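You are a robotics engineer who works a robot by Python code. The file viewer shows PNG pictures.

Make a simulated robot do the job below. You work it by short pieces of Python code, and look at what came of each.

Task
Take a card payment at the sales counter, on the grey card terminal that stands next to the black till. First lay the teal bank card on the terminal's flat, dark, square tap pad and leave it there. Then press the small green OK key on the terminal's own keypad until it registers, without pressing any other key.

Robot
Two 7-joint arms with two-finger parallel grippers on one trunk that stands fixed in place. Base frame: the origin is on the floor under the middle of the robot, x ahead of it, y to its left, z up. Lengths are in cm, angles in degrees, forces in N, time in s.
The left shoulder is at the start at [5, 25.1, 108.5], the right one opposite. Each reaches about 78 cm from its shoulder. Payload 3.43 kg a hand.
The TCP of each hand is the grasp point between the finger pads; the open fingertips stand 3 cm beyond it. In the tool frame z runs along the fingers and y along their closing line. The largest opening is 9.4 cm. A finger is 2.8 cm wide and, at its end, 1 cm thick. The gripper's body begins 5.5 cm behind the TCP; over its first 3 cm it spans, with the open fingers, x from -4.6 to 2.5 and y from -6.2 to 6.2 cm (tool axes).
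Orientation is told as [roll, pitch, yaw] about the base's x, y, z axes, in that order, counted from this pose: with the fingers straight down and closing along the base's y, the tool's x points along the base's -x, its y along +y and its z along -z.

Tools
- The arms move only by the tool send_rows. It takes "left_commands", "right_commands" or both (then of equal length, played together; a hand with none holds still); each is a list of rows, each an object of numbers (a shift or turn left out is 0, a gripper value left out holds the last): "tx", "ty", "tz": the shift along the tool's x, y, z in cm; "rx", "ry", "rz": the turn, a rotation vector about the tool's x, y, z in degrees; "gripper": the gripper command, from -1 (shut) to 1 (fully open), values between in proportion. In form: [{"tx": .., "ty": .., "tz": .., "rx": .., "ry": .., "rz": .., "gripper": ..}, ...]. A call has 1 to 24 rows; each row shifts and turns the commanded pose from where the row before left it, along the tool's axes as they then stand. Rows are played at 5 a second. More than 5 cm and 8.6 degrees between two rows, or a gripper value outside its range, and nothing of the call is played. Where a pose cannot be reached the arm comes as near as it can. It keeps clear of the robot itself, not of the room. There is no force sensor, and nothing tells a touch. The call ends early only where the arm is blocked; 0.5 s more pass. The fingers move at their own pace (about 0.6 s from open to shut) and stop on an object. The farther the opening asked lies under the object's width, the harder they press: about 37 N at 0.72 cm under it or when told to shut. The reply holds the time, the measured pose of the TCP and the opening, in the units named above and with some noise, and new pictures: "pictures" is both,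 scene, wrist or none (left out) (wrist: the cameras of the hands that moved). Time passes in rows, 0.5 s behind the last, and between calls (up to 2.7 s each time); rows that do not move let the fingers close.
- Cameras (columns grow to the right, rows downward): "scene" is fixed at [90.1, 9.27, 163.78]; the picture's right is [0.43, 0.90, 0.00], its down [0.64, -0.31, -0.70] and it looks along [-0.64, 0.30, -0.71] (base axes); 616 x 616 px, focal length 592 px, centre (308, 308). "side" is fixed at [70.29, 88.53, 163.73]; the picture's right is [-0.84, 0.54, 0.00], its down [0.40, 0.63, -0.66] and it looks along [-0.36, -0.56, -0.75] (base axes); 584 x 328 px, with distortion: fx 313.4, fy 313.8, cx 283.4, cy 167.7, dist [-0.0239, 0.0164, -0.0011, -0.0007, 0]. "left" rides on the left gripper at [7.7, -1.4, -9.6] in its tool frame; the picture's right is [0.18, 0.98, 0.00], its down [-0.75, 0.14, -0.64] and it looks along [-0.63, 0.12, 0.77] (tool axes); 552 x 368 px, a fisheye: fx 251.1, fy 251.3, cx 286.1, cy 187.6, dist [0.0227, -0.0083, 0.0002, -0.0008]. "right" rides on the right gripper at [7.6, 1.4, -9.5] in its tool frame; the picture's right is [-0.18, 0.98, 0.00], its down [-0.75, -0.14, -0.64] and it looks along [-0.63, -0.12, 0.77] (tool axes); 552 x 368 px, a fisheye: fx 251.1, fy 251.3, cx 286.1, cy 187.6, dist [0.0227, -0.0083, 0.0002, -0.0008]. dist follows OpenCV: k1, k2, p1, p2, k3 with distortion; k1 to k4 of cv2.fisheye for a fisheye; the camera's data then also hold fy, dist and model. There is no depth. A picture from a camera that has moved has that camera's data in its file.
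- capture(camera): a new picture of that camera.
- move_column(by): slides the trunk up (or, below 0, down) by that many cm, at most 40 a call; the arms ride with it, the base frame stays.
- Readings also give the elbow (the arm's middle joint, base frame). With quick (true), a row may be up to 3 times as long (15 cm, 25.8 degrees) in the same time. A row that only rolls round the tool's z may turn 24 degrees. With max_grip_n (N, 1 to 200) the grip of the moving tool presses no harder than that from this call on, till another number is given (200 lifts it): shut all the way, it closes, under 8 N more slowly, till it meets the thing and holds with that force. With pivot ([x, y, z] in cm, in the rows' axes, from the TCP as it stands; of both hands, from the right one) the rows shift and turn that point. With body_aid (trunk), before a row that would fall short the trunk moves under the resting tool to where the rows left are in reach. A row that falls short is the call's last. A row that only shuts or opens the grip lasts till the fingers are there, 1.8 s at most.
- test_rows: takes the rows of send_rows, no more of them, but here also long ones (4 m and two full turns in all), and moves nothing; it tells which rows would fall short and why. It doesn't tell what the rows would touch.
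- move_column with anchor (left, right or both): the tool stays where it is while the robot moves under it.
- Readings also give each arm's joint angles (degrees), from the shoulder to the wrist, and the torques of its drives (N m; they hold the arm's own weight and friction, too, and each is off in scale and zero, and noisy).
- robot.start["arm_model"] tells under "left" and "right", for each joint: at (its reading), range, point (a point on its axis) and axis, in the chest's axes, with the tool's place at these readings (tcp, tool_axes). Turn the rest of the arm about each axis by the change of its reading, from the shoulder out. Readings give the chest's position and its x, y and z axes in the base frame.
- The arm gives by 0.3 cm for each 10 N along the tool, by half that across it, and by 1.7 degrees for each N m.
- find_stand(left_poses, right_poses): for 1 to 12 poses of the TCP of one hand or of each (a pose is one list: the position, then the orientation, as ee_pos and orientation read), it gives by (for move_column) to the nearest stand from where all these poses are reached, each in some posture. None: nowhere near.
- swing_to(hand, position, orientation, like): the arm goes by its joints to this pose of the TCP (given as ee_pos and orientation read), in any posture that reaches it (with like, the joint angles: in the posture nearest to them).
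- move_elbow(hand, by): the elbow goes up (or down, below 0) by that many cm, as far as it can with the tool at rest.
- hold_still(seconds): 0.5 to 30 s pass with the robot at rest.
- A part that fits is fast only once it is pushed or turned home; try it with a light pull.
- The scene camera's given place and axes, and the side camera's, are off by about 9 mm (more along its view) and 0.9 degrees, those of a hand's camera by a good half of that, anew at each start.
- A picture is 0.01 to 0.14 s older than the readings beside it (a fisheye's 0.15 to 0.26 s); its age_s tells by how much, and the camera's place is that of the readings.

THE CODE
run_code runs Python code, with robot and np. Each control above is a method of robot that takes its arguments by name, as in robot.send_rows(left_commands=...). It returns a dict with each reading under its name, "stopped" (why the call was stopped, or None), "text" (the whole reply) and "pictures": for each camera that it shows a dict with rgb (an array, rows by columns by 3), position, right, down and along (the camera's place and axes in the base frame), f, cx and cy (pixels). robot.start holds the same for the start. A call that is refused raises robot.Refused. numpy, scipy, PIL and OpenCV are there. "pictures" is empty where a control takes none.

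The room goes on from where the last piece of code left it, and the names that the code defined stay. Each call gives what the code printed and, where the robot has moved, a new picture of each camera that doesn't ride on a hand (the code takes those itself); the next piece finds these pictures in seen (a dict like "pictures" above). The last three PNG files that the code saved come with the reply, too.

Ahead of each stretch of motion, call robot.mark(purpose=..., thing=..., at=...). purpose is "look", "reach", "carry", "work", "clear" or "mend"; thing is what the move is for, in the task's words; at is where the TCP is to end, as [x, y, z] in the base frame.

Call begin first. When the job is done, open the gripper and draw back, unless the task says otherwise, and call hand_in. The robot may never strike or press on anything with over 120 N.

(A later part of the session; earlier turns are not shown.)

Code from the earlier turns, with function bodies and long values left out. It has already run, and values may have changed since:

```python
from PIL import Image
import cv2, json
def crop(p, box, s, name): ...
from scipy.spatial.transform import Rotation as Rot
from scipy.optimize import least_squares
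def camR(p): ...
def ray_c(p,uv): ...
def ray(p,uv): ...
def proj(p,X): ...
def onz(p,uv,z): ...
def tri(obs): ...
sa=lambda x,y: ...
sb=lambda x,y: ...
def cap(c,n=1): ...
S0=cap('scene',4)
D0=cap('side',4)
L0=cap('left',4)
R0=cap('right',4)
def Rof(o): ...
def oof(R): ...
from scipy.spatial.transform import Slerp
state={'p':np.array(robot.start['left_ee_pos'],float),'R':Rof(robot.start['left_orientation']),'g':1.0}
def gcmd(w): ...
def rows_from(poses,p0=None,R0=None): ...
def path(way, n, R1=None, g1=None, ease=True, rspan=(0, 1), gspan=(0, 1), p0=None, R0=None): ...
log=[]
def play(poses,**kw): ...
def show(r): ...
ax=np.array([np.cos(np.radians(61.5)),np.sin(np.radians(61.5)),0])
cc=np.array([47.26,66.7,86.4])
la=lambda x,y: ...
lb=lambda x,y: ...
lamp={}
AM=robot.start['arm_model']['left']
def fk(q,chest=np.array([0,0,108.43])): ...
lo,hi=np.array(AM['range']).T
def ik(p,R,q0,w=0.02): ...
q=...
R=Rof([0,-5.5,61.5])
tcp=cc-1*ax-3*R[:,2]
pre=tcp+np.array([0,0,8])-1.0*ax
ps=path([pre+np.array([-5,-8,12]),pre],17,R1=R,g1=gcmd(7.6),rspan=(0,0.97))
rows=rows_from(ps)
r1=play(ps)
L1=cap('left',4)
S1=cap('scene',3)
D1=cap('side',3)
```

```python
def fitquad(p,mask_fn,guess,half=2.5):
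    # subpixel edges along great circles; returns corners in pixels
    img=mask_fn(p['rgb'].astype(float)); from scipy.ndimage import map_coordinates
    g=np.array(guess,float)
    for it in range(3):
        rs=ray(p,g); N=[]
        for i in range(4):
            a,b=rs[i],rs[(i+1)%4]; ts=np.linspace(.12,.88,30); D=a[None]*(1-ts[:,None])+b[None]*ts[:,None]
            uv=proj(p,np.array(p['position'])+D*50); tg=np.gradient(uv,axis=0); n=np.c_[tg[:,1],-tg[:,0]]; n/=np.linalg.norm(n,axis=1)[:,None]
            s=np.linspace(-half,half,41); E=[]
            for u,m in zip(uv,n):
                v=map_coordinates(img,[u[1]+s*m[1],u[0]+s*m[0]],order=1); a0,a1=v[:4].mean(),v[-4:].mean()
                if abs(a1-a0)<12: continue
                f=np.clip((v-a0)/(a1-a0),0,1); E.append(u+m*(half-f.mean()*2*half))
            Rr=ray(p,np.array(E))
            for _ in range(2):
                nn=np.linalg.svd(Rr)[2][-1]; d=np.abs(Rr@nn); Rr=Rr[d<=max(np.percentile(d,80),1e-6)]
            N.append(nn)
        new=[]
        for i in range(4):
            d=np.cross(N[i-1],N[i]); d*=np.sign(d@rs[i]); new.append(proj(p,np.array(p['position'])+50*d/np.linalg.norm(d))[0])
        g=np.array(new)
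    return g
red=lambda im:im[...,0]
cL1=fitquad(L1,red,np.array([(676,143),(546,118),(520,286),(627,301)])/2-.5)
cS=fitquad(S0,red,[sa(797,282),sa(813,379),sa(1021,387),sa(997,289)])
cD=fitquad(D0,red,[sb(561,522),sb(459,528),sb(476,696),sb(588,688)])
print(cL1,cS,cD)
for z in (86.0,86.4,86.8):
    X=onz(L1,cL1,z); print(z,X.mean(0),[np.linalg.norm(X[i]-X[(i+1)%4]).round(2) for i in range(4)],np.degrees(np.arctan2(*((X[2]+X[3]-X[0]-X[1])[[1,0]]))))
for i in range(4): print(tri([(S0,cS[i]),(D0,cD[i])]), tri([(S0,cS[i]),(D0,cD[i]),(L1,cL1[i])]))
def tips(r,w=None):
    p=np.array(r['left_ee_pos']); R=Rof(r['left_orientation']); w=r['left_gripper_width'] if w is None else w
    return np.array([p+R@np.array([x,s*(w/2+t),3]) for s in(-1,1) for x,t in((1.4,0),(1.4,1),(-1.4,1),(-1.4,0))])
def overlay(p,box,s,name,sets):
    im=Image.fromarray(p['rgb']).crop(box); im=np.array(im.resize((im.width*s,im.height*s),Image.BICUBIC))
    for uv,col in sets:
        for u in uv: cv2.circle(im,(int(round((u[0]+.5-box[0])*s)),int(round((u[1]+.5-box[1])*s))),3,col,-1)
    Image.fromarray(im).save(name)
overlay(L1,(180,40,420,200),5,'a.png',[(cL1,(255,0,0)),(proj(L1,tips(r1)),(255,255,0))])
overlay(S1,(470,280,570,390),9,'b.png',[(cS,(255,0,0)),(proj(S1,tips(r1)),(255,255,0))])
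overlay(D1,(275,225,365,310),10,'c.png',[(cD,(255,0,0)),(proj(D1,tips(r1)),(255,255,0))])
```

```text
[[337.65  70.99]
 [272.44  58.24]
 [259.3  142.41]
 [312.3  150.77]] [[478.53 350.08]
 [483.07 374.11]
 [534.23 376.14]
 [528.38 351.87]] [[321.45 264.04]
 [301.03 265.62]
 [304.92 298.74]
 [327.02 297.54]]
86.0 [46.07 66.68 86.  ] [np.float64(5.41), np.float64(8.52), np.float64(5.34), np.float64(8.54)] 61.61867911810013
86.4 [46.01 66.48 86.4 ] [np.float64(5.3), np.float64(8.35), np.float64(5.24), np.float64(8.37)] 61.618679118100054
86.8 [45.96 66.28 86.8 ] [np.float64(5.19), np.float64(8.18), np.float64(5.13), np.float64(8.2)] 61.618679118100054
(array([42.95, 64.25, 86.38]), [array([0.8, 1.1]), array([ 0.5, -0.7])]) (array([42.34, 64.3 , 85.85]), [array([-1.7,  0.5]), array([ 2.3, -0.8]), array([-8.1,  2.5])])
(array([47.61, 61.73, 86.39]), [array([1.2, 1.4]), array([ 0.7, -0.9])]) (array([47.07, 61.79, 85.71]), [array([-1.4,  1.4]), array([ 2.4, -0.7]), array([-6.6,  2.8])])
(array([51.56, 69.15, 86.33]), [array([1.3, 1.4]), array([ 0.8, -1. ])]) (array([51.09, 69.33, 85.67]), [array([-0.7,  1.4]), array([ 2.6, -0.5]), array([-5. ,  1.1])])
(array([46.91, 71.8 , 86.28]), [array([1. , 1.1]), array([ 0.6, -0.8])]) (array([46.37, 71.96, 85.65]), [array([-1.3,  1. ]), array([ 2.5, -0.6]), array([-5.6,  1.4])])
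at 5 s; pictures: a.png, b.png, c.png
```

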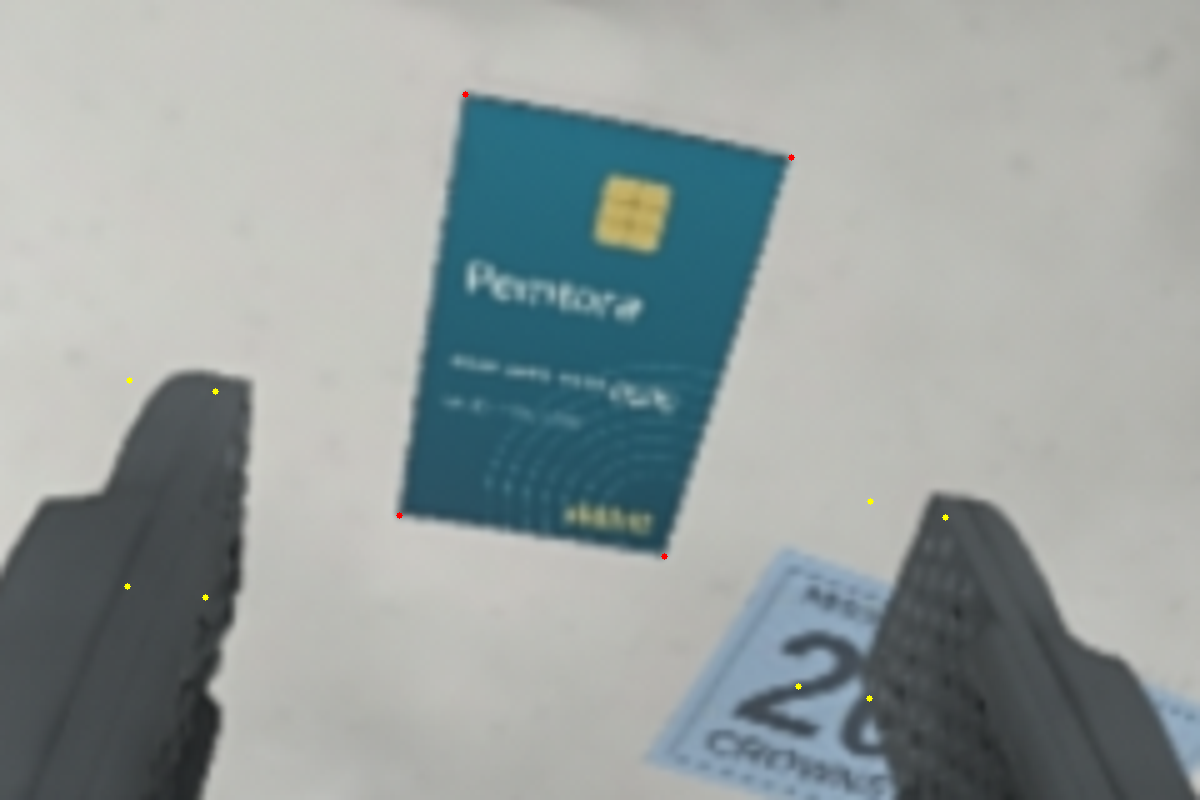

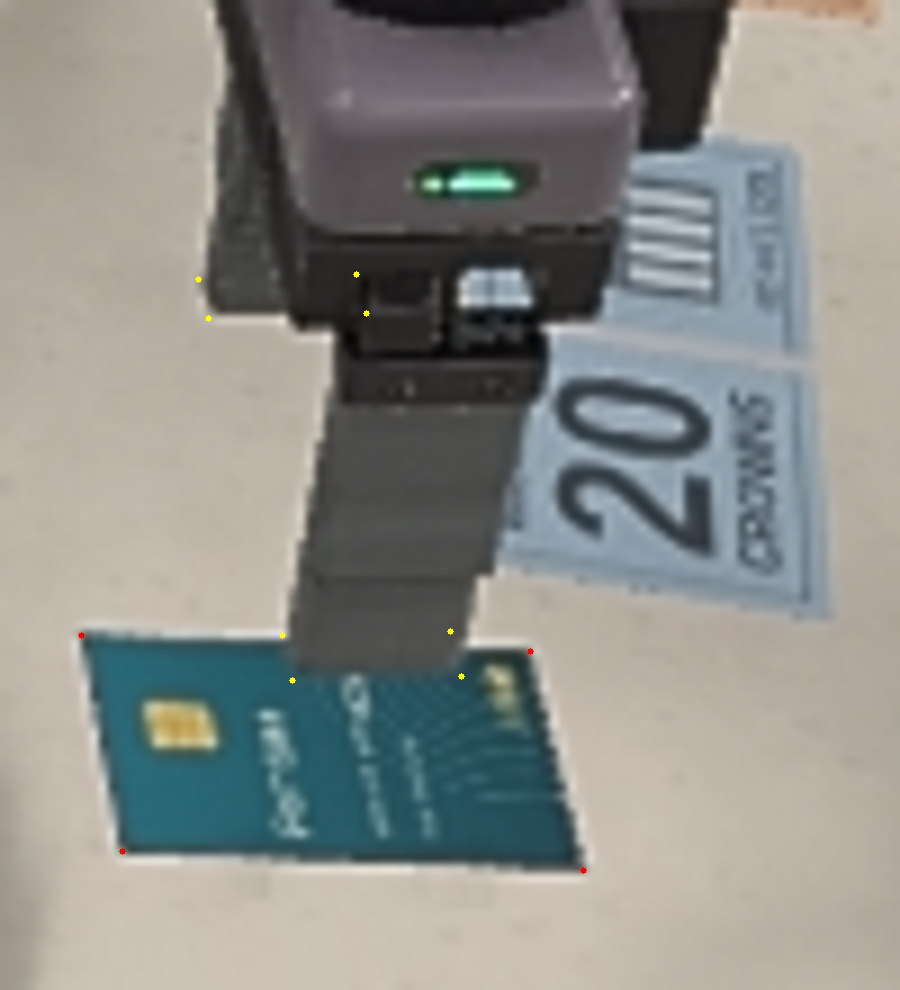

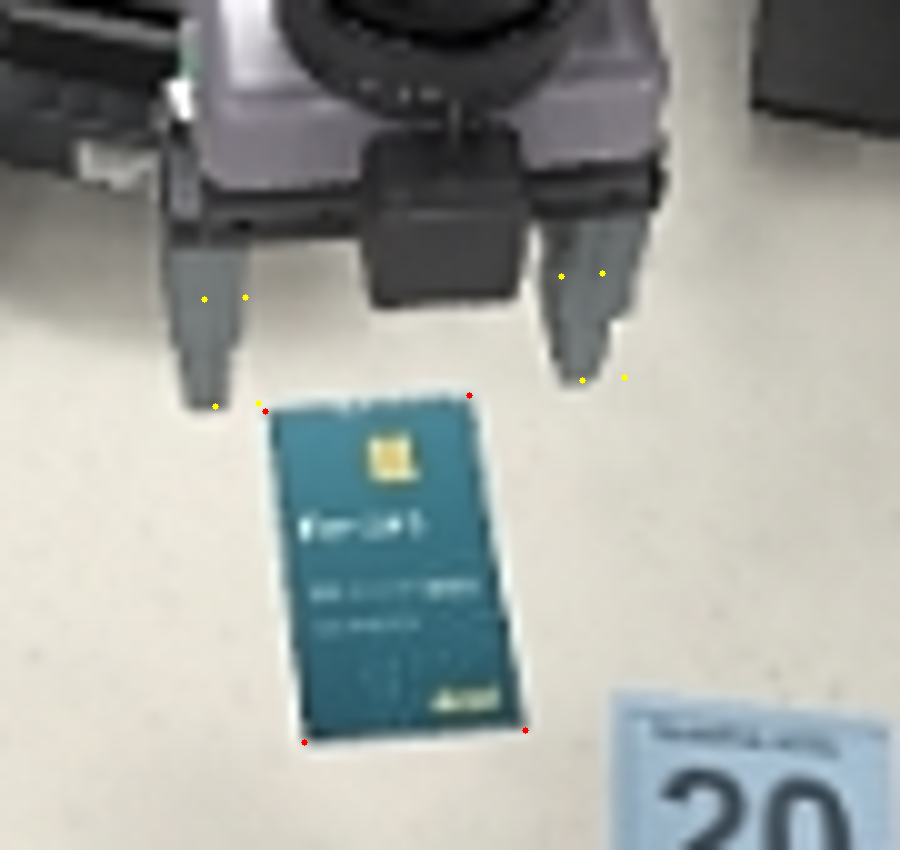

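```python
gray=lambda im:im.mean(2)
padS=fitquad(S0,gray,[sa(138,468),sa(404,541),sa(331,768),sa(53,683)])
crop(L0,(245,60,405,190),7,'a.png'); crop(R0,(395,15,552,150),7,'b.png')
im=Image.new('RGB',(1200,800))
for i,(p,b) in enumerate([(L0,(195,100,235,140)),(L0,(362,130,402,170)),(R0,(180,130,220,170)),(R0,(340,105,380,145)),(L1,(205,100,245,140)),(L1,(350,125,390,165))]):
    im.paste(Image.fromarray(p['rgb']).crop(b).resize((400,400),Image.BICUBIC),((i//2)*400,(i%2)*400))
im.save('c.png')
```

```text
at 5 s; pictures: a.png, b.png, c.png
```

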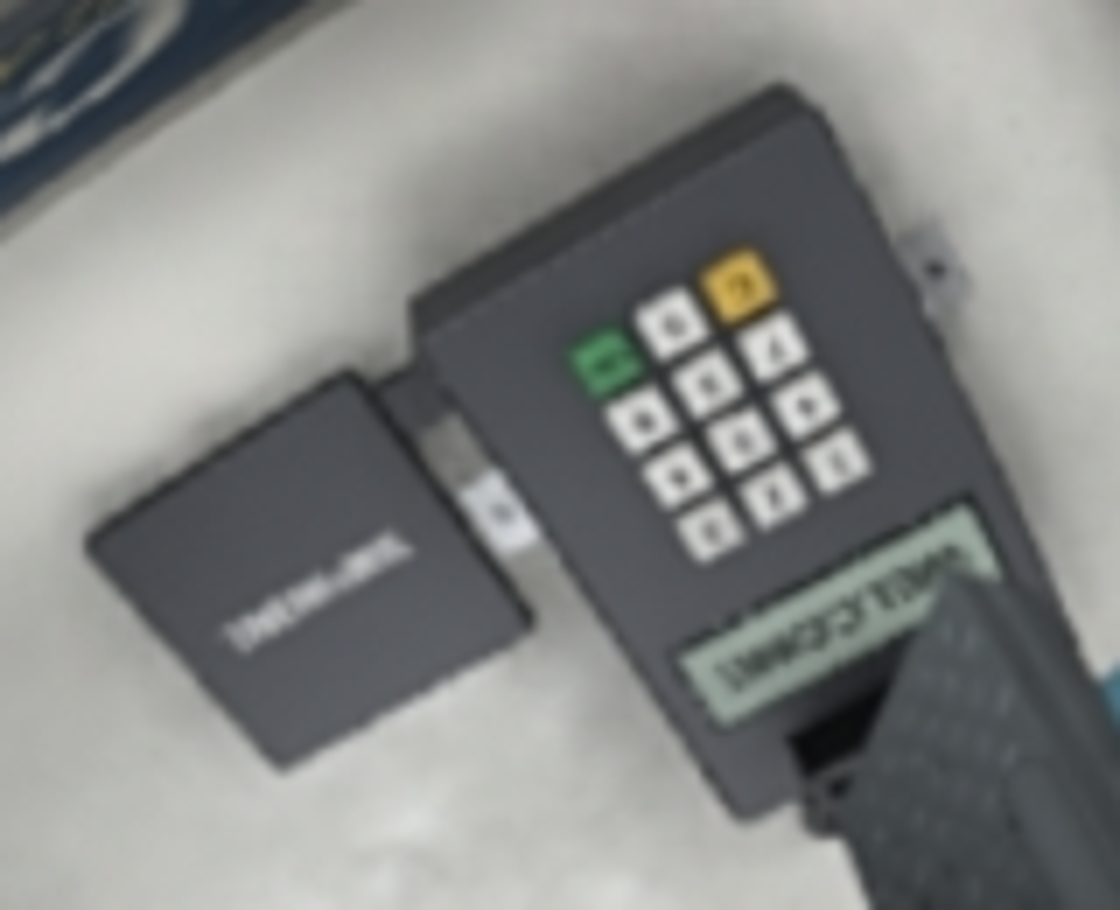

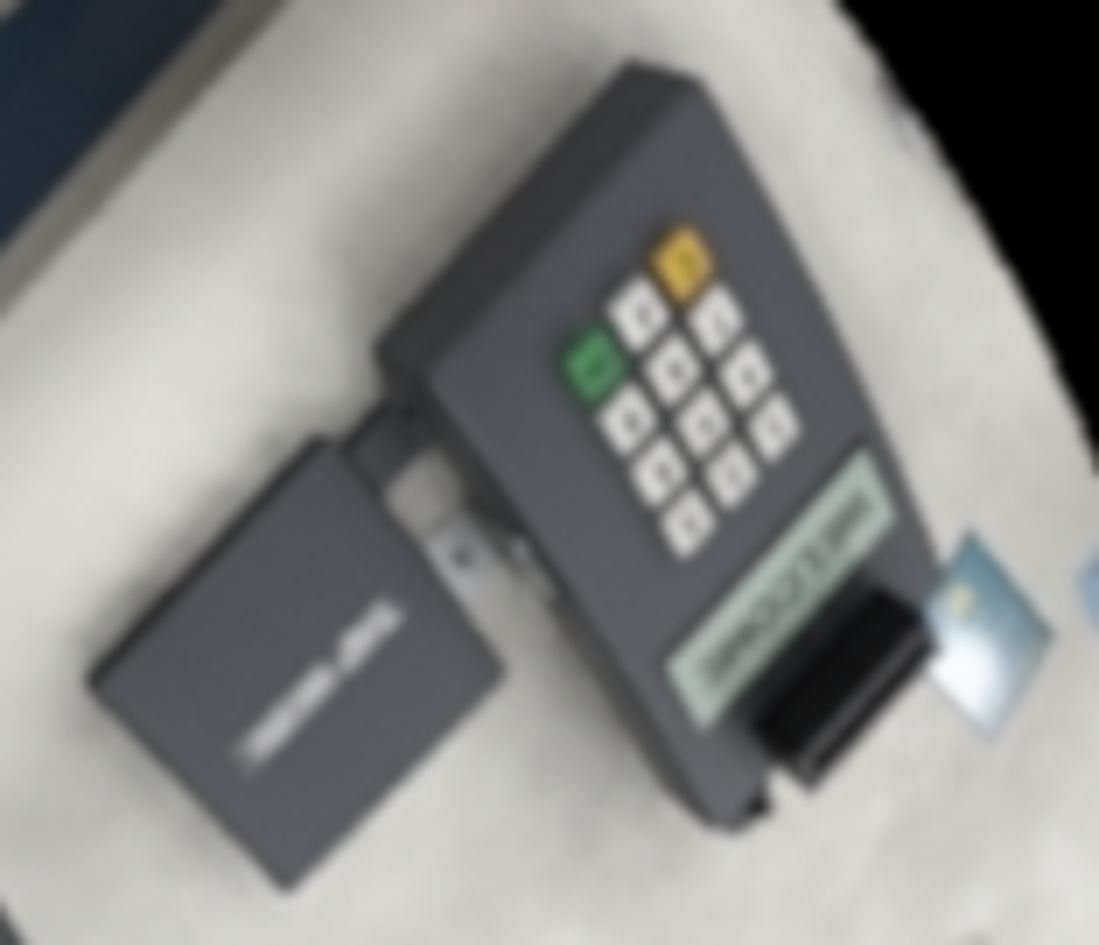

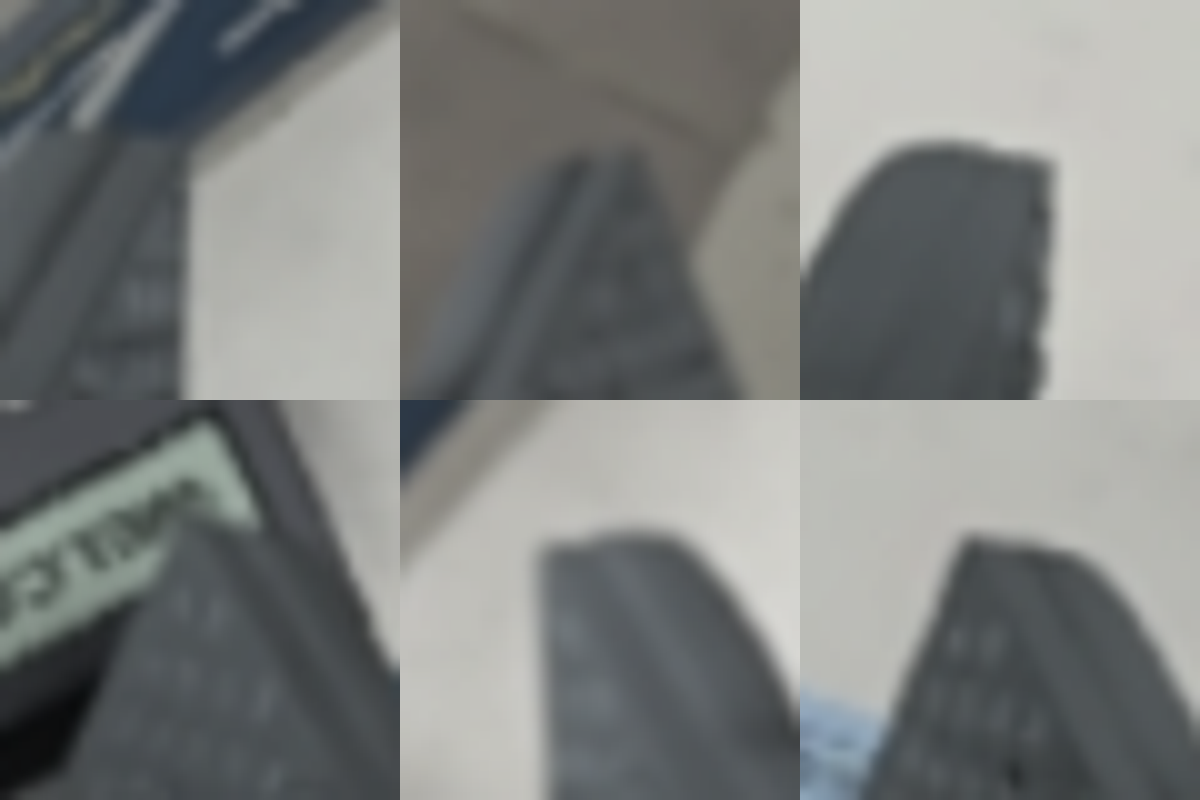

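```python
za=lambda x0,y0,s:(lambda x,y:(x0+x/s-.5,y0+y/s-.5))
l0=za(245,60,7); r0=za(395,15,7)
views={'S0':(S0,'scene'),'D0':(D0,'side'),'L0':(L0,'left'),'R0':(R0,'right'),'L1':(L1,'left')}
OBS=[] # (view, point, uv, sigma)
def add(n,sig=0.5,**kw):
    for v,uv in kw.items(): OBS.append((v,n,np.array(uv,float),sig))
add('ok',S0=sa(247,304),D0=sb(401,122),L0=l0(606,364),R0=r0(594,367))
add('C',S0=sa(278,232),D0=sb(472,132),L0=l0(740,286),R0=r0(684,264))
add('k0',S0=sa(262,268),D0=sb(437,127),L0=l0(674,325),R0=r0(641,315))
add('k9',S0=sa(296,317),D0=sb(395,150),L0=l0(642,421),R0=r0(627,421))
add('k1',S0=sa(424,268),D0=sb(454,216),L0=l0(839,461),R0=r0(773,427))
add('k3',S0=sa(397,344),D0=sb(380,205),L0=l0(711,530),R0=r0(687,525))
add('pad2',0.8,S0=sa(404,541),D0=sb(264,246),L0=l0(527,630),R0=r0(505,672))
add('pad3',0.8,S0=sa(331,759),D0=sb(97,218),L0=l0(281,773),R0=r0(287,893))
add('pad4',0.8,S0=sa(53,673),D0=sb(150,87),L0=l0(86,550),R0=r0(92,693))
add('pad1',0.8,S0=sa(138,468),D0=sb(305,110),L0=l0(348,378),R0=r0(327,447))
for i in range(4): add('c%d'%i,0.35,S0=cS[i],D0=cD[i],L1=cL1[i])
add('c3',0.7,R0=r0(1055,634),L0=(858/2-.5,334/2-.5)); add('c0',0.7,R0=r0(970,529),L0=(828/2-.5,297/2-.5)); add('c2',0.8,R0=r0(990,744))
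add('note1',0.7,S0=sa(968,250),D0=sb(632,670),L1=za(180,40,5)(783,547),L0=(869/2-.5,320/2-.5))
add('note2',0.7,S0=sa(1129,275),L1=za(180,40,5)(644,762),L0=(883/2-.5,349/2-.5))
add('grom',0.8,S0=sa(757,543),D0=sb(293,479),L1=(344/2-.5,19/2-.5))
add('baseFR',1.0,S0=la(558,1008),D0=lb(107,630),L1=(929/2-.5,58/2-.5))
add('topfrontR',1.0,S0=la(357,493),D0=lb(205,184)); add('topfrontL',1.0,S0=la(514,100),D0=lb(836,278))
KN=[] # known tool points: (view, reading, hand, local xyz, uv, sigma)
st=robot.start
def kn(v,r,h,loc,uv,sig): KN.append((v,np.array(r[h+'_ee_pos']),Rof(r[h+'_orientation']),np.array(loc,float),np.array(uv,float),sig))
kn('L1',r1,'left',[1.35,-3.805,3],za(205,100,10)(256,160),0.8); kn('L1',r1,'left',[1.35,3.805,3],za(350,125,10)(165,135),0.8)
kn('L0',st,'left',[1.35,-4.7,3],za(195,100,10)(192,145),1); kn('L0',st,'left',[1.35,4.7,3],za(362,130,10)(188,122),1)
kn('R0',st,'right',[1.35,-4.7,3],za(180,130,10)(240,145),1); kn('R0',st,'right',[1.35,4.7,3],za(340,105,10)(138,145),1)
s1=za(470,280,9); d1=za(275,225,10)
kn('S0',r1,'left',[1.35,3.805,3],s1(208,314),0.7); kn('S0',r1,'left',[0,-4.6,3],s1(376,672),0.8)
kn('D0',r1,'left',[-1.35,-4.27,3],d1(207,410),0.5); kn('D0',r1,'left',[-1.35,4.27,3],d1(578,385),0.5)
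s0=za(170,70,7); s0r=za(0,220,7); d0=za(200,0,7)
kn('S0',st,'left',[-1.35,5.15,3],s0(805,690),0.8); kn('S0',st,'left',[-1.35,-5.15,3],s0(278,828),0.8)
kn('S0',st,'right',[-1.35,-5.15,3],s0r(192,735),1); kn('S0',st,'right',[-1.35,5.15,3],s0r(830,542),1)
kn('D0',st,'right',[0,5.55,3],d0(296,424),0.7); kn('D0',st,'right',[0,-4.7,3],d0(187,323),0.7);kn('D0',st,'left',[0,-4.7,3],d0(640,383),0.8)
cams=['scene','side','left','right']
def corr(p,e):
    R=camR(p); q=dict(p); q['position']=np.array(p['position'])+R.T@e[:3]
    R2=Rot.from_rotvec(np.radians(e[3:])).as_matrix().T@R; q['right'],q['down'],q['along']=R2; return q
def bundle(size=0.03,verbose=True,extra=None):
    names=sorted({o[1] for o in OBS}); X0=[tri([(views[o[0]][0],o[2]) for o in OBS if o[1]==n])[0] for n in names]
    hv=[v for v in views if views[v][1] in('left','right')]
    def unpack(x):
        E=x[:24].reshape(4,6); J=x[24:24+6*len(hv)].reshape(-1,6); X=dict(zip(names,x[24+6*len(hv):].reshape(-1,3)))
        V={v:corr(p,E[cams.index(c)]+(J[hv.index(v)] if v in hv else 0)) for v,(p,c) in views.items()}
        return E,J,X,V
    def f(x):
        E,J,X,V=unpack(x); r=[]
        for v in V:
            oo=[o for o in OBS if o[0]==v]
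            if oo: r.append(((proj(V[v],[X[o[1]] for o in oo])-np.array([o[2] for o in oo]))/np.array([o[3] for o in oo])[:,None]).ravel())
        for v,p,R,loc,uv,s in KN: r.append((proj(V[v],p+R@loc)[0]-uv)/s)
        r.append((E/np.array([[.6,.6,1,.6,.6,.6]]*2+[[.35,.35,.5,.4,.4,.4]]*2)).ravel()); r.append((J/np.array([.04,.04,.04,.08,.08,.08])).ravel())
        c=[X['c%d'%i] for i in range(4)]
        r.append([(np.linalg.norm(c[i]-c[(i+1)%4])-(5.4,8.56)[i%2])/size for i in range(4)])
        r.append([(c[i][2]-c[0][2])/.02 for i in(1,2,3)]+[(X[n][2]-c[0][2]+.08)/.05 for n in('note1','note2')]+[(X['pad%d'%i][2]-X['pad1'][2])/.05 for i in(2,3,4)]+[(X[n][2]-X['ok'][2])/.03 for n in('C','k0','k9','k1','k3')])
        if extra: r.append(extra(X))
        return np.concatenate([np.ravel(a) for a in r])
    s=least_squares(f,np.r_[np.zeros(24+6*len(hv)),np.ravel(X0)],loss='soft_l1'); E,J,X,V=unpack(s.x)
    cov=np.linalg.inv(s.jac.T@s.jac); sd=np.sqrt(np.diag(cov))[24+6*len(hv):].reshape(-1,3)
    if verbose:
        print('rms',np.sqrt(np.mean(s.fun**2))); print(E)
        for n,d in zip(names,sd): print(n,X[n],d)
        print('known res',[(k[0],np.round(proj(V[k[0]],k[1]+k[2]@k[3])[0]-k[4],1).tolist()) for k in KN])
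    return E,X,V
E,X,V=bundle(); E2,X2,V2=bundle(size=5,verbose=False)
for XX in (X,X2):
    c=np.array([XX['c%d'%i] for i in range(4)]); print(c.mean(0),[np.linalg.norm(c[i]-c[(i+1)%4]).round(2) for i in range(4)],np.degrees(np.arctan2(*((c[2]+c[3]-c[0]-c[1])[[1,0]]))))
```

```text
rms 0.5683898815439274
[[ 0.83 -0.3  -1.21 -0.07 -0.65  0.41]
 [ 0.41 -0.09 -0.1   0.07  0.33  0.44]
 [-0.61 -0.01  0.54 -0.55  0.    0.58]
 [ 0.34  0.37 -1.1   0.1   0.52 -0.05]]
C [33.35 43.49 90.28] [0.08 0.08 0.1 ]
baseFR [31.11 62.18 86.94] [0.29 0.16 0.41]
c0 [42.32 64.51 85.76] [0.05 0.06 0.1 ]
c1 [47.04 61.91 85.77] [0.05 0.06 0.11]
c2 [51.14 69.4  85.76] [0.05 0.07 0.1 ]
c3 [46.43 72.02 85.76] [0.05 0.07 0.1 ]
grom [52.81 54.87 85.84] [0.09 0.09 0.17]
k0 [34.85 42.   90.28] [0.08 0.07 0.1 ]
k1 [37.79 47.97 90.28] [0.08 0.08 0.1 ]
k3 [40.82 44.95 90.28] [0.08 0.08 0.1 ]
k9 [37.84 41.97 90.28] [0.08 0.07 0.1 ]
note1 [44.08 72.51 85.69] [0.08 0.1  0.11]
note2 [48.33 77.8  85.68] [0.1  0.13 0.11]
ok [36.37 40.49 90.28] [0.08 0.07 0.1 ]
pad1 [39.59 34.03 86.83] [0.14 0.11 0.14]
pad2 [47.08 41.67 86.82] [0.13 0.17 0.14]
pad3 [54.21 34.65 86.82] [0.13 0.12 0.15]
pad4 [46.66 27.08 86.83] [0.13 0.11 0.14]
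topfrontL [  9.82  71.86 104.63] [0.35 0.22 0.35]
topfrontR [ 25.22  56.66 104.63] [0.27 0.19 0.29]
known res [('L1', [0.3, -0.4]), ('L1', [-0.7, -0.6]), ('L0', [0.4, 1.1]), ('L0', [-1.6, 0.3]), ('R0', [0.2, 0.4]), ('R0', [-0.2, -0.0]), ('S0', [0.4, 0.2]), ('S0', [-0.4, -1.0]), ('D0', [0.2, -0.2]), ('D0', [-0.6, -0.6]), ('S0', [0.4, -0.6]), ('S0', [1.3, -0.6]), ('S0', [0.7, 0.2]), ('S0', [-0.6, 0.2]), ('D0', [0.1, -0.2]), ('D0', [0.3, 0.0]), ('D0', [-0.0, -0.6])]
[46.73 66.96 85.76] [np.float64(5.39), np.float64(8.54), np.float64(5.38), np.float64(8.56)] 61.317232668102534
[46.73 66.92 85.85] [np.float64(5.35), np.float64(8.46), np.float64(5.32), np.float64(8.53)] 61.31012381041632
at 5 s; pictures: none, as the robot has not moved
```

```python
cc=np.array([46.73,66.95,85.7]); yawc=61.3; ax=np.array([np.cos(np.radians(yawc)),np.sin(np.radians(yawc)),0])
def grasp_pose(tilt,back,h,zc=85.7):
    R=Rof([0,tilt,yawc]); tip=np.array([cc[0],cc[1],zc])-back*ax+np.array([0,0,h+1.4*abs(np.sin(np.radians(tilt)))]); return tip-3*R[:,2],R
for tilt in (0,-1,-2,-3,-4,-5):
  for back in (0.5,1,1.5,2,2.5):
    p,R=grasp_pose(tilt,back,-0.4)
    t=robot.test_rows(left_commands=rows_from(path([p],7,R1=R)))['text']
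    print(tilt,back,'ok' if 'every row' in t else t[27:130])
def reads(n=8):
    rs=[robot.capture(camera='left') for _ in range(n)]
    out={k:np.array([r[k] for r in rs]) for k in('left_ee_pos','left_orientation','left_gripper_width','left_joint torques','left_joint angles')}
    return out
print(robot.capture(camera='left')['text'])
```

```text
0 0.5  row 5, 6, 7 (row 5: joint 1 at its end (1 is at the shoulder); short by 0.7 cm and 1.0 degrees; anothe
0 1  row 6, 7 (row 6: joint 1 at its end (1 is at the shoulder); short by 1.3 cm and 1.0 degrees; another p
0 1.5  row 6, 7 (row 6: joint 1 at its end (1 is at the shoulder); short by 0.5 cm and 0.0 degrees; another p
0 2 ok
0 2.5 ok
-1 0.5  row 5, 6, 7 (row 5: joint 1 at its end (1 is at the shoulder); short by 0.4 cm and 0.0 degrees; anothe
-1 1  row 6, 7 (row 6: joint 1 at its end (1 is at the shoulder); short by 0.7 cm and 0.0 degrees; another p
-1 1.5  row 7 (row 7: joint 1 at its end (1 is at the shoulder); short by 0.5 cm and 0.0 degrees; another post
-1 2 ok
-1 2.5 ok
-2 0.5  row 6, 7 (row 6: joint 1 at its end (1 is at the shoulder); short by 0.9 cm and 1.0 degrees; another p
-2 1  row 7 (row 7: joint 1 at its end (1 is at the shoulder); short by 0.7 cm and 0.0 degrees; another post
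-2 1.5 ok
-2 2 ok
-2 2.5 ok
-3 0.5  row 6, 7 (row 6: joint 1 at its end (1 is at the shoulder); short by 0.3 cm and 0.0 degrees; another p
-3 1 ok
-3 1.5 ok
-3 2 ok
-3 2.5 ok
-4 0.5 ok
-4 1 ok
-4 1.5 ok
-4 2 ok
-4 2.5 ok
-5 0.5 ok
-5 1 ok
-5 1.5 ok
-5 2 ok
-5 2.5 ok
taken
at 5 s; pictures: scene, side
```

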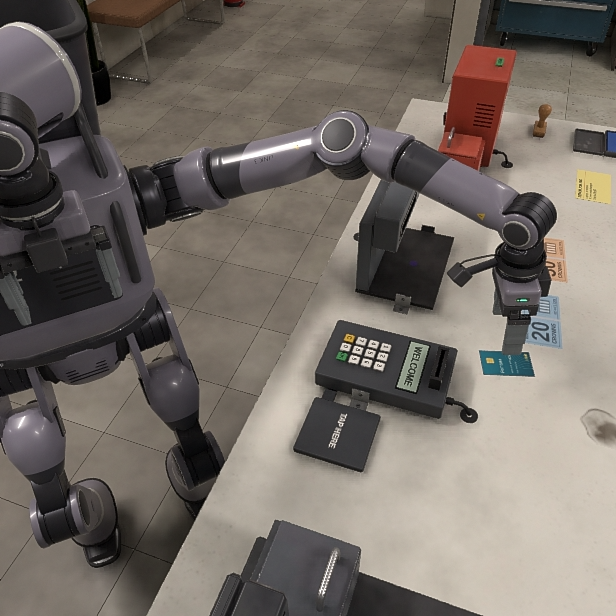

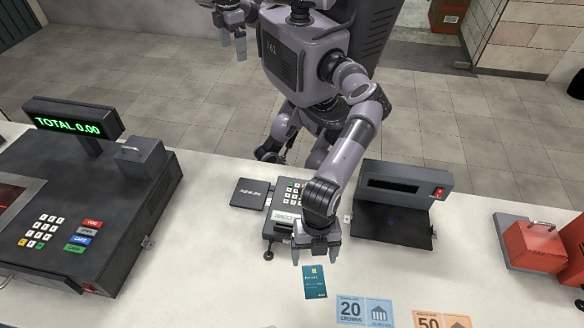

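```python
p,R=grasp_pose(-1.2,2.1,0.4)
pf,_=grasp_pose(-1.2,2.1,0)
# keep the command in step with the measured offset (start reading was noisy)
ps=path([p+np.array([0,0,3.0]),p],8,R1=R,g1=gcmd(6.6),rspan=(0,0.8),gspan=(0,0.7))
print(robot.test_rows(left_commands=rows_from(ps+path([pf-np.array([0,0,.5])],2,p0=p,R0=R)))['text'])
robot.mark(purpose='reach',thing='teal bank card',at=[float(v) for v in pf])
r2=play(ps)
L2=cap('left',4); S2=cap('scene',3); D2=cap('side',3)
crop(L2,(150,30,450,250),4,'a.png'); crop(S2,(460,300,570,400),9,'b.png'); crop(D2,(275,235,365,315),10,'c.png')
print(L2['position'], np.array(r2['left_ee_pos'])+Rof(r2['left_orientation'])@np.array([7.7,-1.4,-9.6]))
```

```text
every row is in reach
t 6.6 stopped None | pos [45.71, 64.9, 89.0] cmd [45.69 65.05 89.13] | ori [-0.1, -1.6, 61.1] cmd [ 0.  -1.2 61.3] | w 6.61
   q [-65.9, 124.6, 24.9, 39.1, -46.2, 74.0, -148.9] tau [10.96, 4.3, 2.93, -3.64, 0.05, -0.12, -0.01] elbow [21.73, 49.52, 114.13] chest [-0.01, -0.0, 108.41]
[43.07 57.48 98.53] [43.07 57.26 98.38]
at 7 s; pictures: scene, side, a.png, b.png, c.png
```

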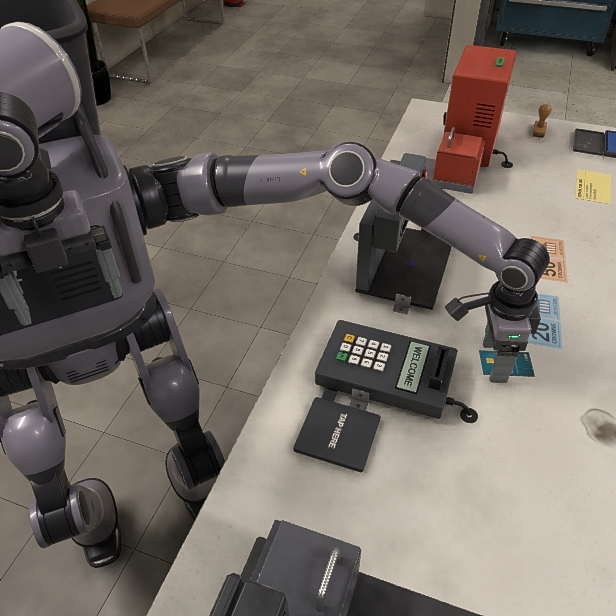

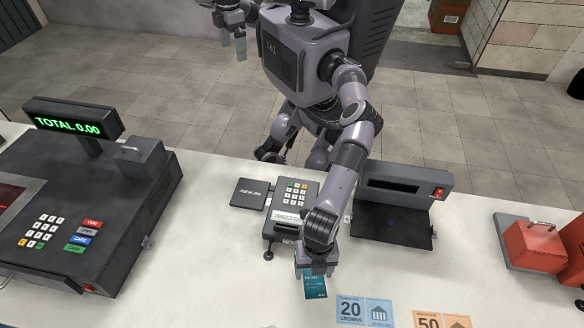

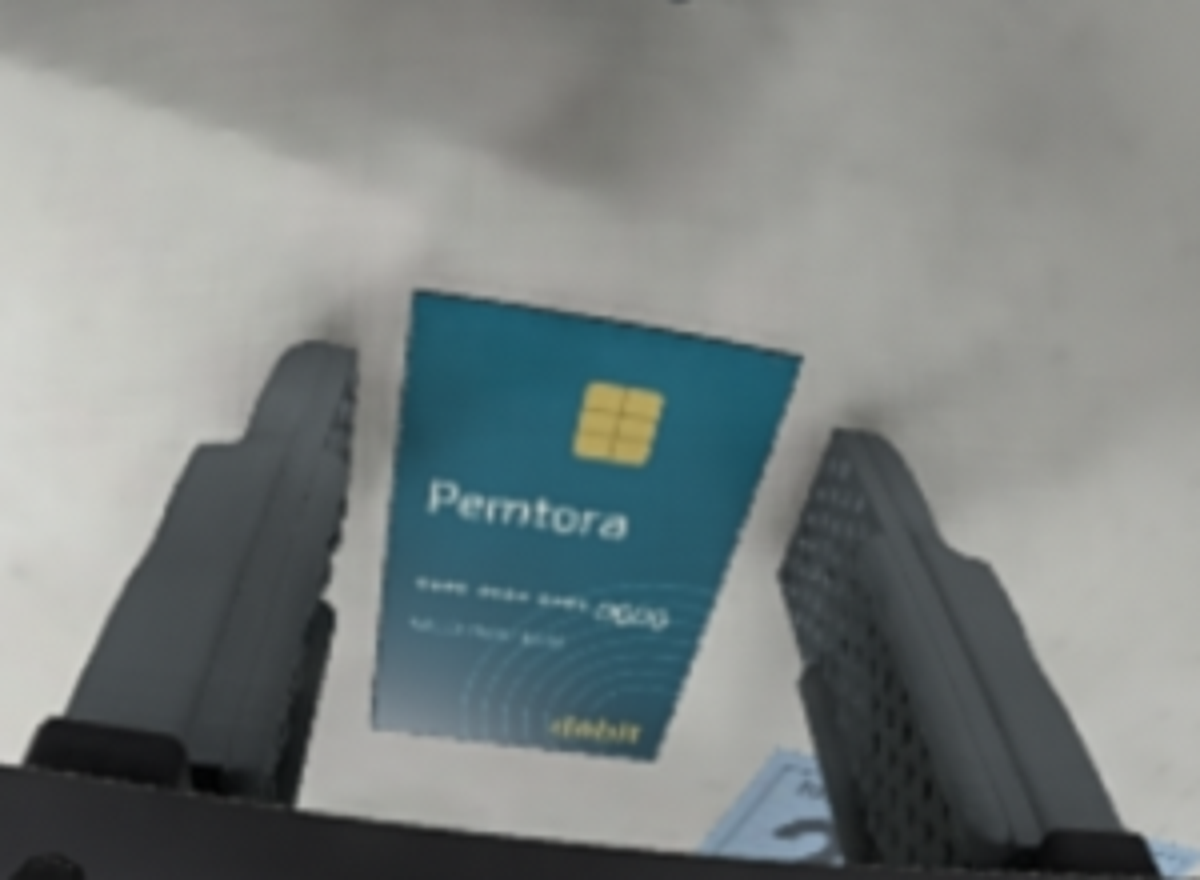

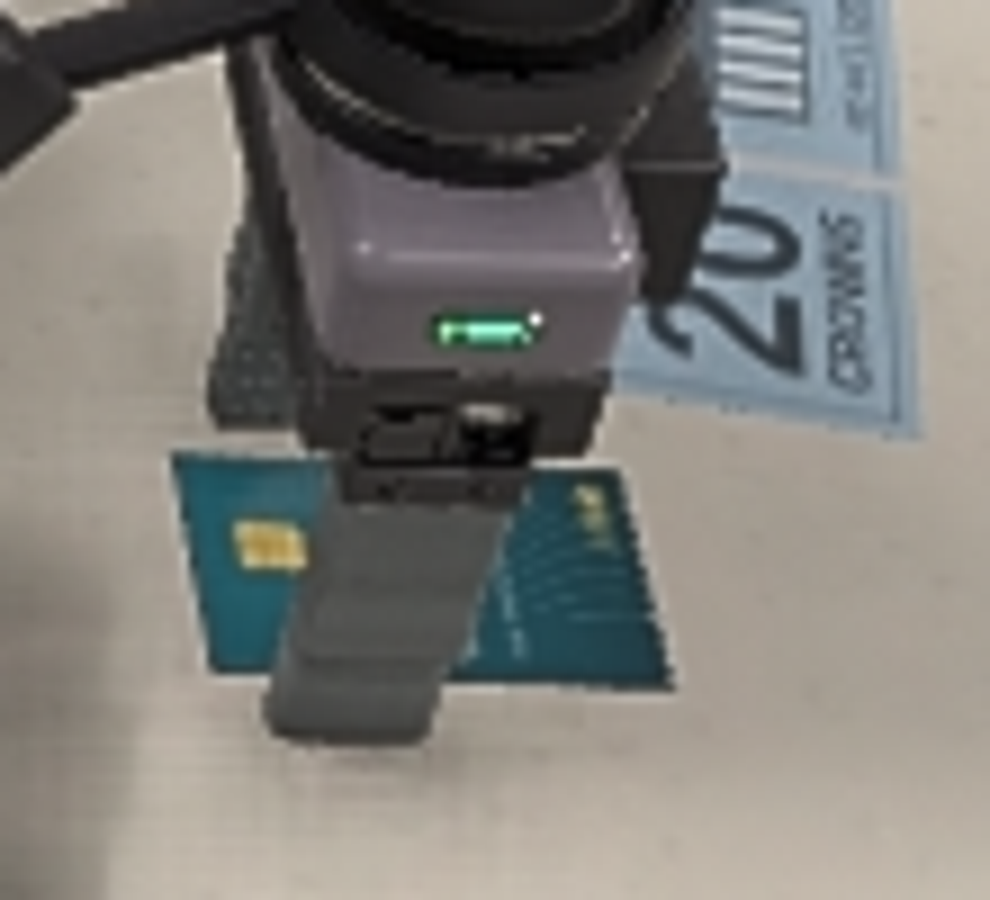

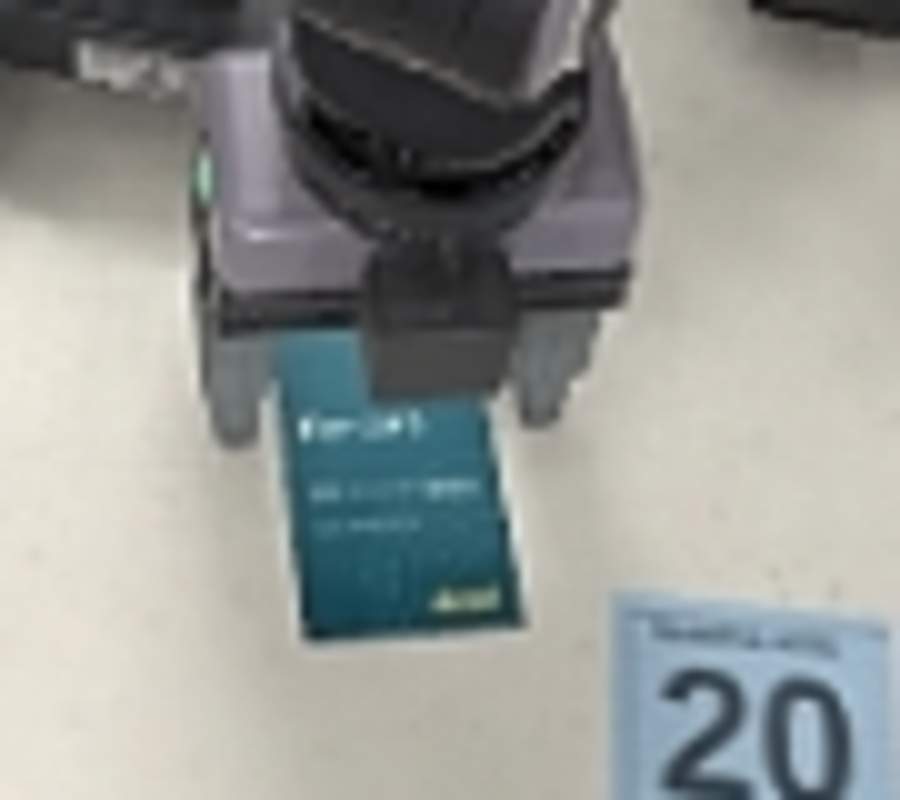

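```python
# nominal mount from the start (tool frame)
pL=robot.start['pictures']['left']; Rs=Rof(st['left_orientation'])
print(Rs.T@(pL['position']-np.array(st['left_ee_pos'])), Rs.T@camR(pL).T)
mount_t=Rs.T@(pL['position']-np.array(st['left_ee_pos'])); mount_R=Rs.T@camR(pL).T
def toolpose(p):
    U,_,Vt=np.linalg.svd(camR(p).T@mount_R.T); R=U@Vt; return np.array(p['position'])-R@mount_t,R
pp=[toolpose(robot.capture(camera='left')['pictures']['left']) for _ in range(8)]
print(np.array([np.r_[a,oof(b)] for a,b in pp]))
for nm,L in(('L0',L0),('L1',L1),('L2',L2)):
    a,b=toolpose(L); print(nm,a,oof(b))
l2=za(150,30,4)
cL2=fitquad(L2,red,[l2(804,357),l2(414,290),l2(372,728),l2(657,762)]); print(cL2)
views['L2']=(L2,'left')
for i in range(4): add('c%d'%i,0.5,L2=cL2[i])
add('note1',0.8,L2=l2(777,746))
def knv(v,L,loc,uv,sig):
    a,b=toolpose(L); KN.append((v,a,b,np.array(loc,float),np.array(uv,float),sig))
knv('L2',L2,[1.35,-3.305,3],l2(358,349),0.8); knv('L2',L2,[1.35,3.305,3],l2(835,428),0.8); knv('L2',L2,[-1.35,3.305,3],l2(778,572),0.8)
E,X,V=bundle()
a,b=toolpose(L2); c=np.array([X['c%d'%i] for i in range(4)]); print('card in tool',(c-a)@b)
```

```text
[ 7.76 -1.38 -9.64] [[ 0.18 -0.75 -0.63]
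 [ 0.98  0.14  0.12]
 [ 0.   -0.64  0.77]]
[[45.73 65.17 89.11 -0.02 -1.57 61.21]
 [45.73 65.17 89.11 -0.02 -1.57 61.21]
 [45.73 65.17 89.11 -0.02 -1.57 61.21]
 [45.73 65.17 89.11 -0.02 -1.57 61.21]
 [45.73 65.17 89.11 -0.02 -1.57 61.21]
 [45.73 65.17 89.11 -0.02 -1.57 61.21]
 [45.73 65.17 89.11 -0.02 -1.57 61.21]
 [45.73 65.17 89.11 -0.02 -1.57 61.21]]
L0 [ 26.65  30.36 125.39] [-0.   0.   0.1]
L1 [46.18 64.87 97.33] [ 0.11 -5.52 61.73]
L2 [45.73 65.17 89.11] [-0.02 -1.57 61.21]
[[350.63 118.54]
 [253.21 101.8 ]
 [241.84 211.82]
 [312.93 219.88]]
rms 0.5999890205899776
[[ 0.73 -0.38 -1.22 -0.12 -0.57  0.37]
 [ 0.44 -0.13 -0.19  0.03  0.31  0.46]
 [-0.64  0.04  0.59 -0.64  0.04  0.6 ]
 [ 0.33  0.36 -1.1   0.06  0.55 -0.01]]
C [33.39 43.52 90.29] [0.08 0.08 0.1 ]
baseFR [31.15 62.24 86.95] [0.29 0.16 0.41]
c0 [42.36 64.56 85.78] [0.03 0.06 0.09]
c1 [47.08 61.98 85.79] [0.04 0.05 0.09]
c2 [51.19 69.46 85.79] [0.04 0.06 0.09]
c3 [46.48 72.07 85.78] [0.04 0.06 0.09]
grom [52.84 54.93 85.83] [0.08 0.09 0.16]
k0 [34.89 42.02 90.29] [0.08 0.07 0.1 ]
k1 [37.83 48.   90.29] [0.08 0.08 0.1 ]
k3 [40.86 44.98 90.29] [0.08 0.07 0.1 ]
k9 [37.88 41.99 90.29] [0.08 0.07 0.1 ]
note1 [44.14 72.54 85.71] [0.06 0.09 0.1 ]
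note2 [48.37 77.86 85.7 ] [0.09 0.13 0.1 ]
ok [36.41 40.52 90.29] [0.08 0.07 0.09]
pad1 [39.63 34.06 86.85] [0.13 0.1  0.13]
pad2 [47.12 41.71 86.84] [0.13 0.17 0.14]
pad3 [54.25 34.68 86.84] [0.12 0.12 0.14]
pad4 [46.7  27.11 86.85] [0.12 0.1  0.14]
topfrontL [  9.83  71.91 104.62] [0.35 0.22 0.35]
topfrontR [ 25.23  56.69 104.63] [0.27 0.19 0.29]
known res [('L1', [0.5, -1.3]), ('L1', [-0.1, -1.4]), ('L0', [0.3, 0.6]), ('L0', [-1.3, -0.1]), ('R0', [0.2, 0.4]), ('R0', [-0.2, -0.1]), ('S0', [0.0, 0.2]), ('S0', [-0.8, -0.9]), ('D0', [0.3, -0.4]), ('D0', [-0.6, -0.8]), ('S0', [0.4, -0.6]), ('S0', [1.4, -0.6]), ('S0', [0.6, 0.2]), ('S0', [-0.7, 0.2]), ('D0', [0.1, -0.2]), ('D0', [0.3, 0.0]), ('D0', [-0.0, -0.6]), ('L2', [0.6, 0.6]), ('L2', [-0.8, 0.2]), ('L2', [-0.8, 1.4])]
card in tool [[ 2.25  2.66  3.26]
 [ 2.24 -2.72  3.26]
 [-6.29 -2.72  3.49]
 [-6.31  2.66  3.5 ]]
at 7 s; pictures: none, as the robot has not moved
```

```python
pg=state['p']+np.array([0,0,-0.5])
ps=[(state['p']+np.array([0,0,-0.32]),state['R'],None),(pg,state['R'],None)]
r3=play(ps)
L3=cap('left',4)
def card_in_tool(L,guess):
    cq=fitquad(L,red,guess); Lc=corr(L,E[2]); a,b=toolpose(L); o=b.T@(Lc['position']-a); d=ray(Lc,cq)@b
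    loc=np.array([[4.28,2.7,0],[4.28,-2.7,0],[-4.28,-2.7,0],[-4.28,2.7,0]])
    def f(x):
        P=Rot.from_rotvec(np.radians(x[3:])).apply(loc)+x[:3]-o; P/=np.linalg.norm(P,axis=1)[:,None]; return ((P-d)*251).ravel()
    s=least_squares(f,[-2,0,3,0,0,0]); x=s.x
    P=Rot.from_rotvec(np.radians(x[3:])).apply(np.array([[3.4,2.7,0],[3.4,-2.7,0],[.7,-2.7,0],[.7,2.7,0]]))+x[:3]
    print('card centre/rot in tool',x,'res',np.abs(s.fun).max().round(2),'top z at fingers',P[:,2],'| tool',a,oof(b)); return cq,x
_=card_in_tool(L2,cL2); cL3,x3=card_in_tool(L3,cL2+np.array([0,4]))
for r in (r1,r2,r3): a,B,_=fk(np.array(r['left_joint angles']),np.array(r['chest position'])); print(a,oof(B))
overlay(L3,(150,30,450,250),4,'a.png',[(cL3,(255,0,0))])
```

```text
t 7.4 stopped None | pos [45.74, 64.91, 88.97] cmd [45.69 65.05 88.63] | ori [0.0, -1.2, 61.1] cmd [ 0.  -1.2 61.3] | w 6.55
   q [-65.7, 126.4, 20.3, 37.6, -41.1, 74.1, -150.6] tau [7.48, 3.81, 1.8, -2.13, 0.23, -0.02, 0.01] elbow [22.27, 48.91, 113.83] chest [0.01, 0.02, 108.07]
card centre/rot in tool [-2.04 -0.02  3.46  0.68  1.26  0.18] res 0.1 top z at fingers [3.41 3.35 3.41 3.47] | tool [45.73 65.17 89.11] [-0.02 -1.57 61.21]
card centre/rot in tool [-2.05  0.02  3.3   0.64  1.28  0.19] res 0.08 top z at fingers [3.25 3.19 3.25 3.31] | tool [45.8  65.05 89.09] [ 0.01 -1.3  61.21]
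[46.13 64.64 97.31] [-0.1  -5.55 61.61]
[45.7  65.03 89.01] [-0.05 -1.53 61.18]
[45.78 65.07 88.9 ] [ 0.09 -1.13 61.23]
at 7 s; pictures: scene, side, a.png
```

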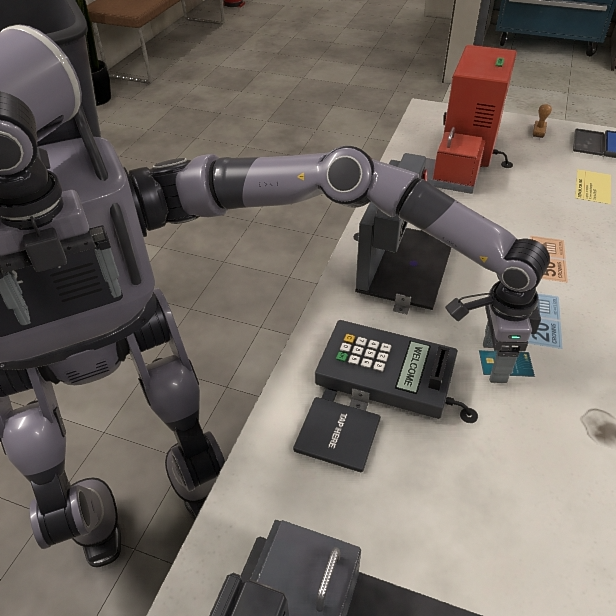

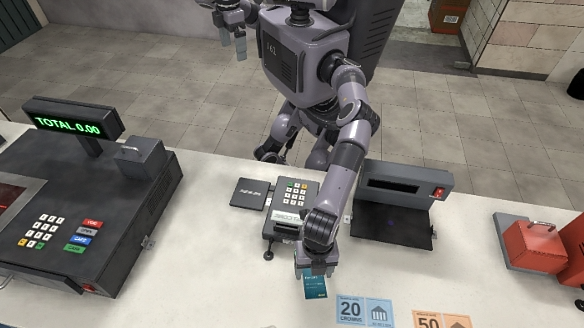

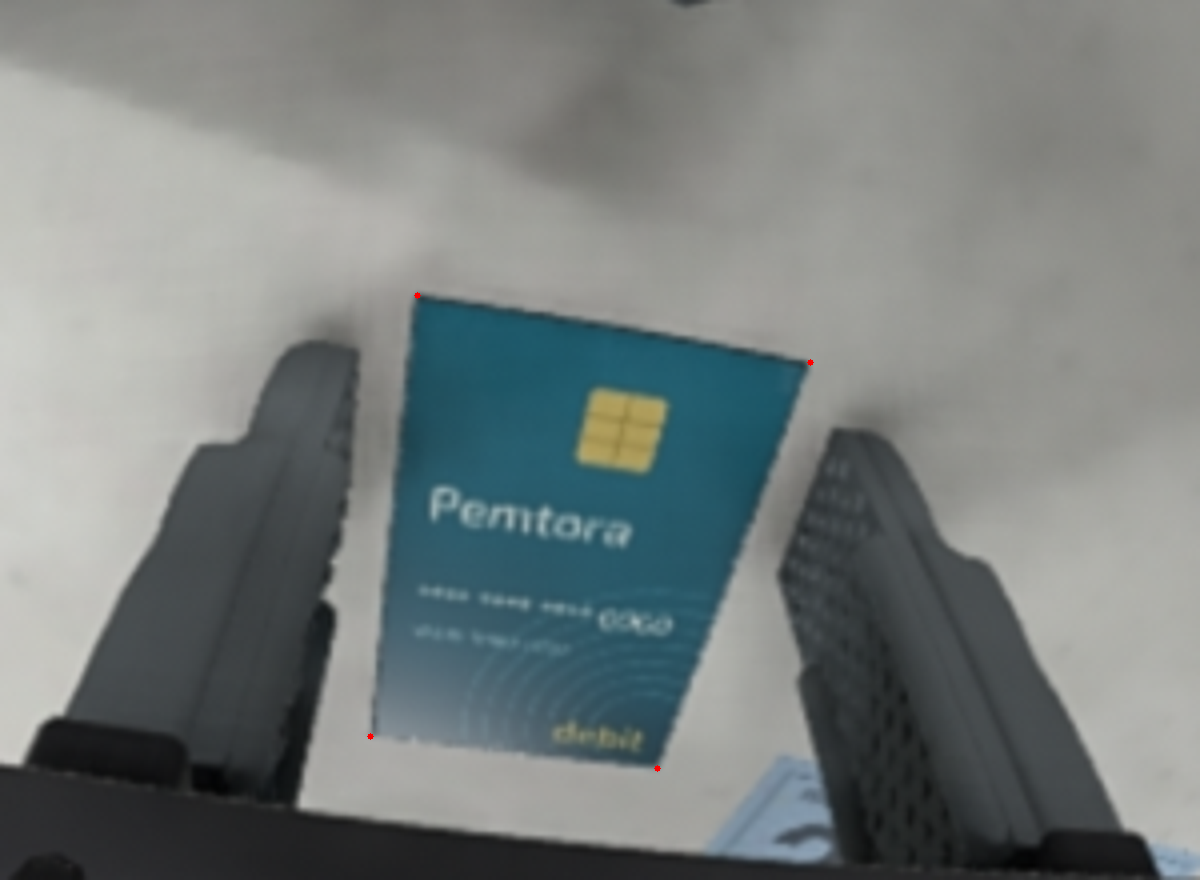

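```python
def jac(q,loc=np.array([0,0,3.])):
    a,B,_=fk(q); p0=a+B@loc; J=[]
    for i in range(7):
        d=np.array(q,float); d[i]+=.01; a2,B2,_=fk(d); J.append((a2+B2@loc-p0)/np.radians(.01)/100)
    return np.array(J).T
def force(r,ref):
    J=jac(np.array(r['left_joint angles'])); dt=np.array(r['left_joint torques'])-np.array(ref['left_joint torques'])
    F=np.linalg.lstsq(J.T,-dt,rcond=None)[0]; print('dtau',dt,'F on tip',F,'resid',dt+J.T@F,'| unit z',-J[2]); return F
force(r3,r2)
a,B,J=fk(np.array(r3['left_joint angles']),np.array(r3['chest position']))
seg=np.linspace(0,1,50)[:,None]
for n,(u,v) in {'upper':(J[1],J[3]),'fore':(J[3],J[5])}.items():
    P=u+(v-u)*seg; print(n,[np.linalg.norm(P-c,axis=1).min().round(1) for c in (X['topfrontR'],np.array([22.6,53.5,104.8]))])
S3=cap('scene',3); crop(S3,(320,130,570,400),4,'a.png')
```

```text
dtau [-3.48 -0.49 -1.13  1.51  0.18  0.1   0.02] F on tip [-0.85  0.08  8.35] resid [-0.26  0.55 -0.45 -0.31  0.05  0.22  0.02] | unit z [-0.41 -0.16 -0.11  0.22  0.    0.    0.  ]
upper [np.float64(12.6), np.float64(10.3)]
fore [np.float64(9.1), np.float64(9.1)]
at 7 s; pictures: a.png
```

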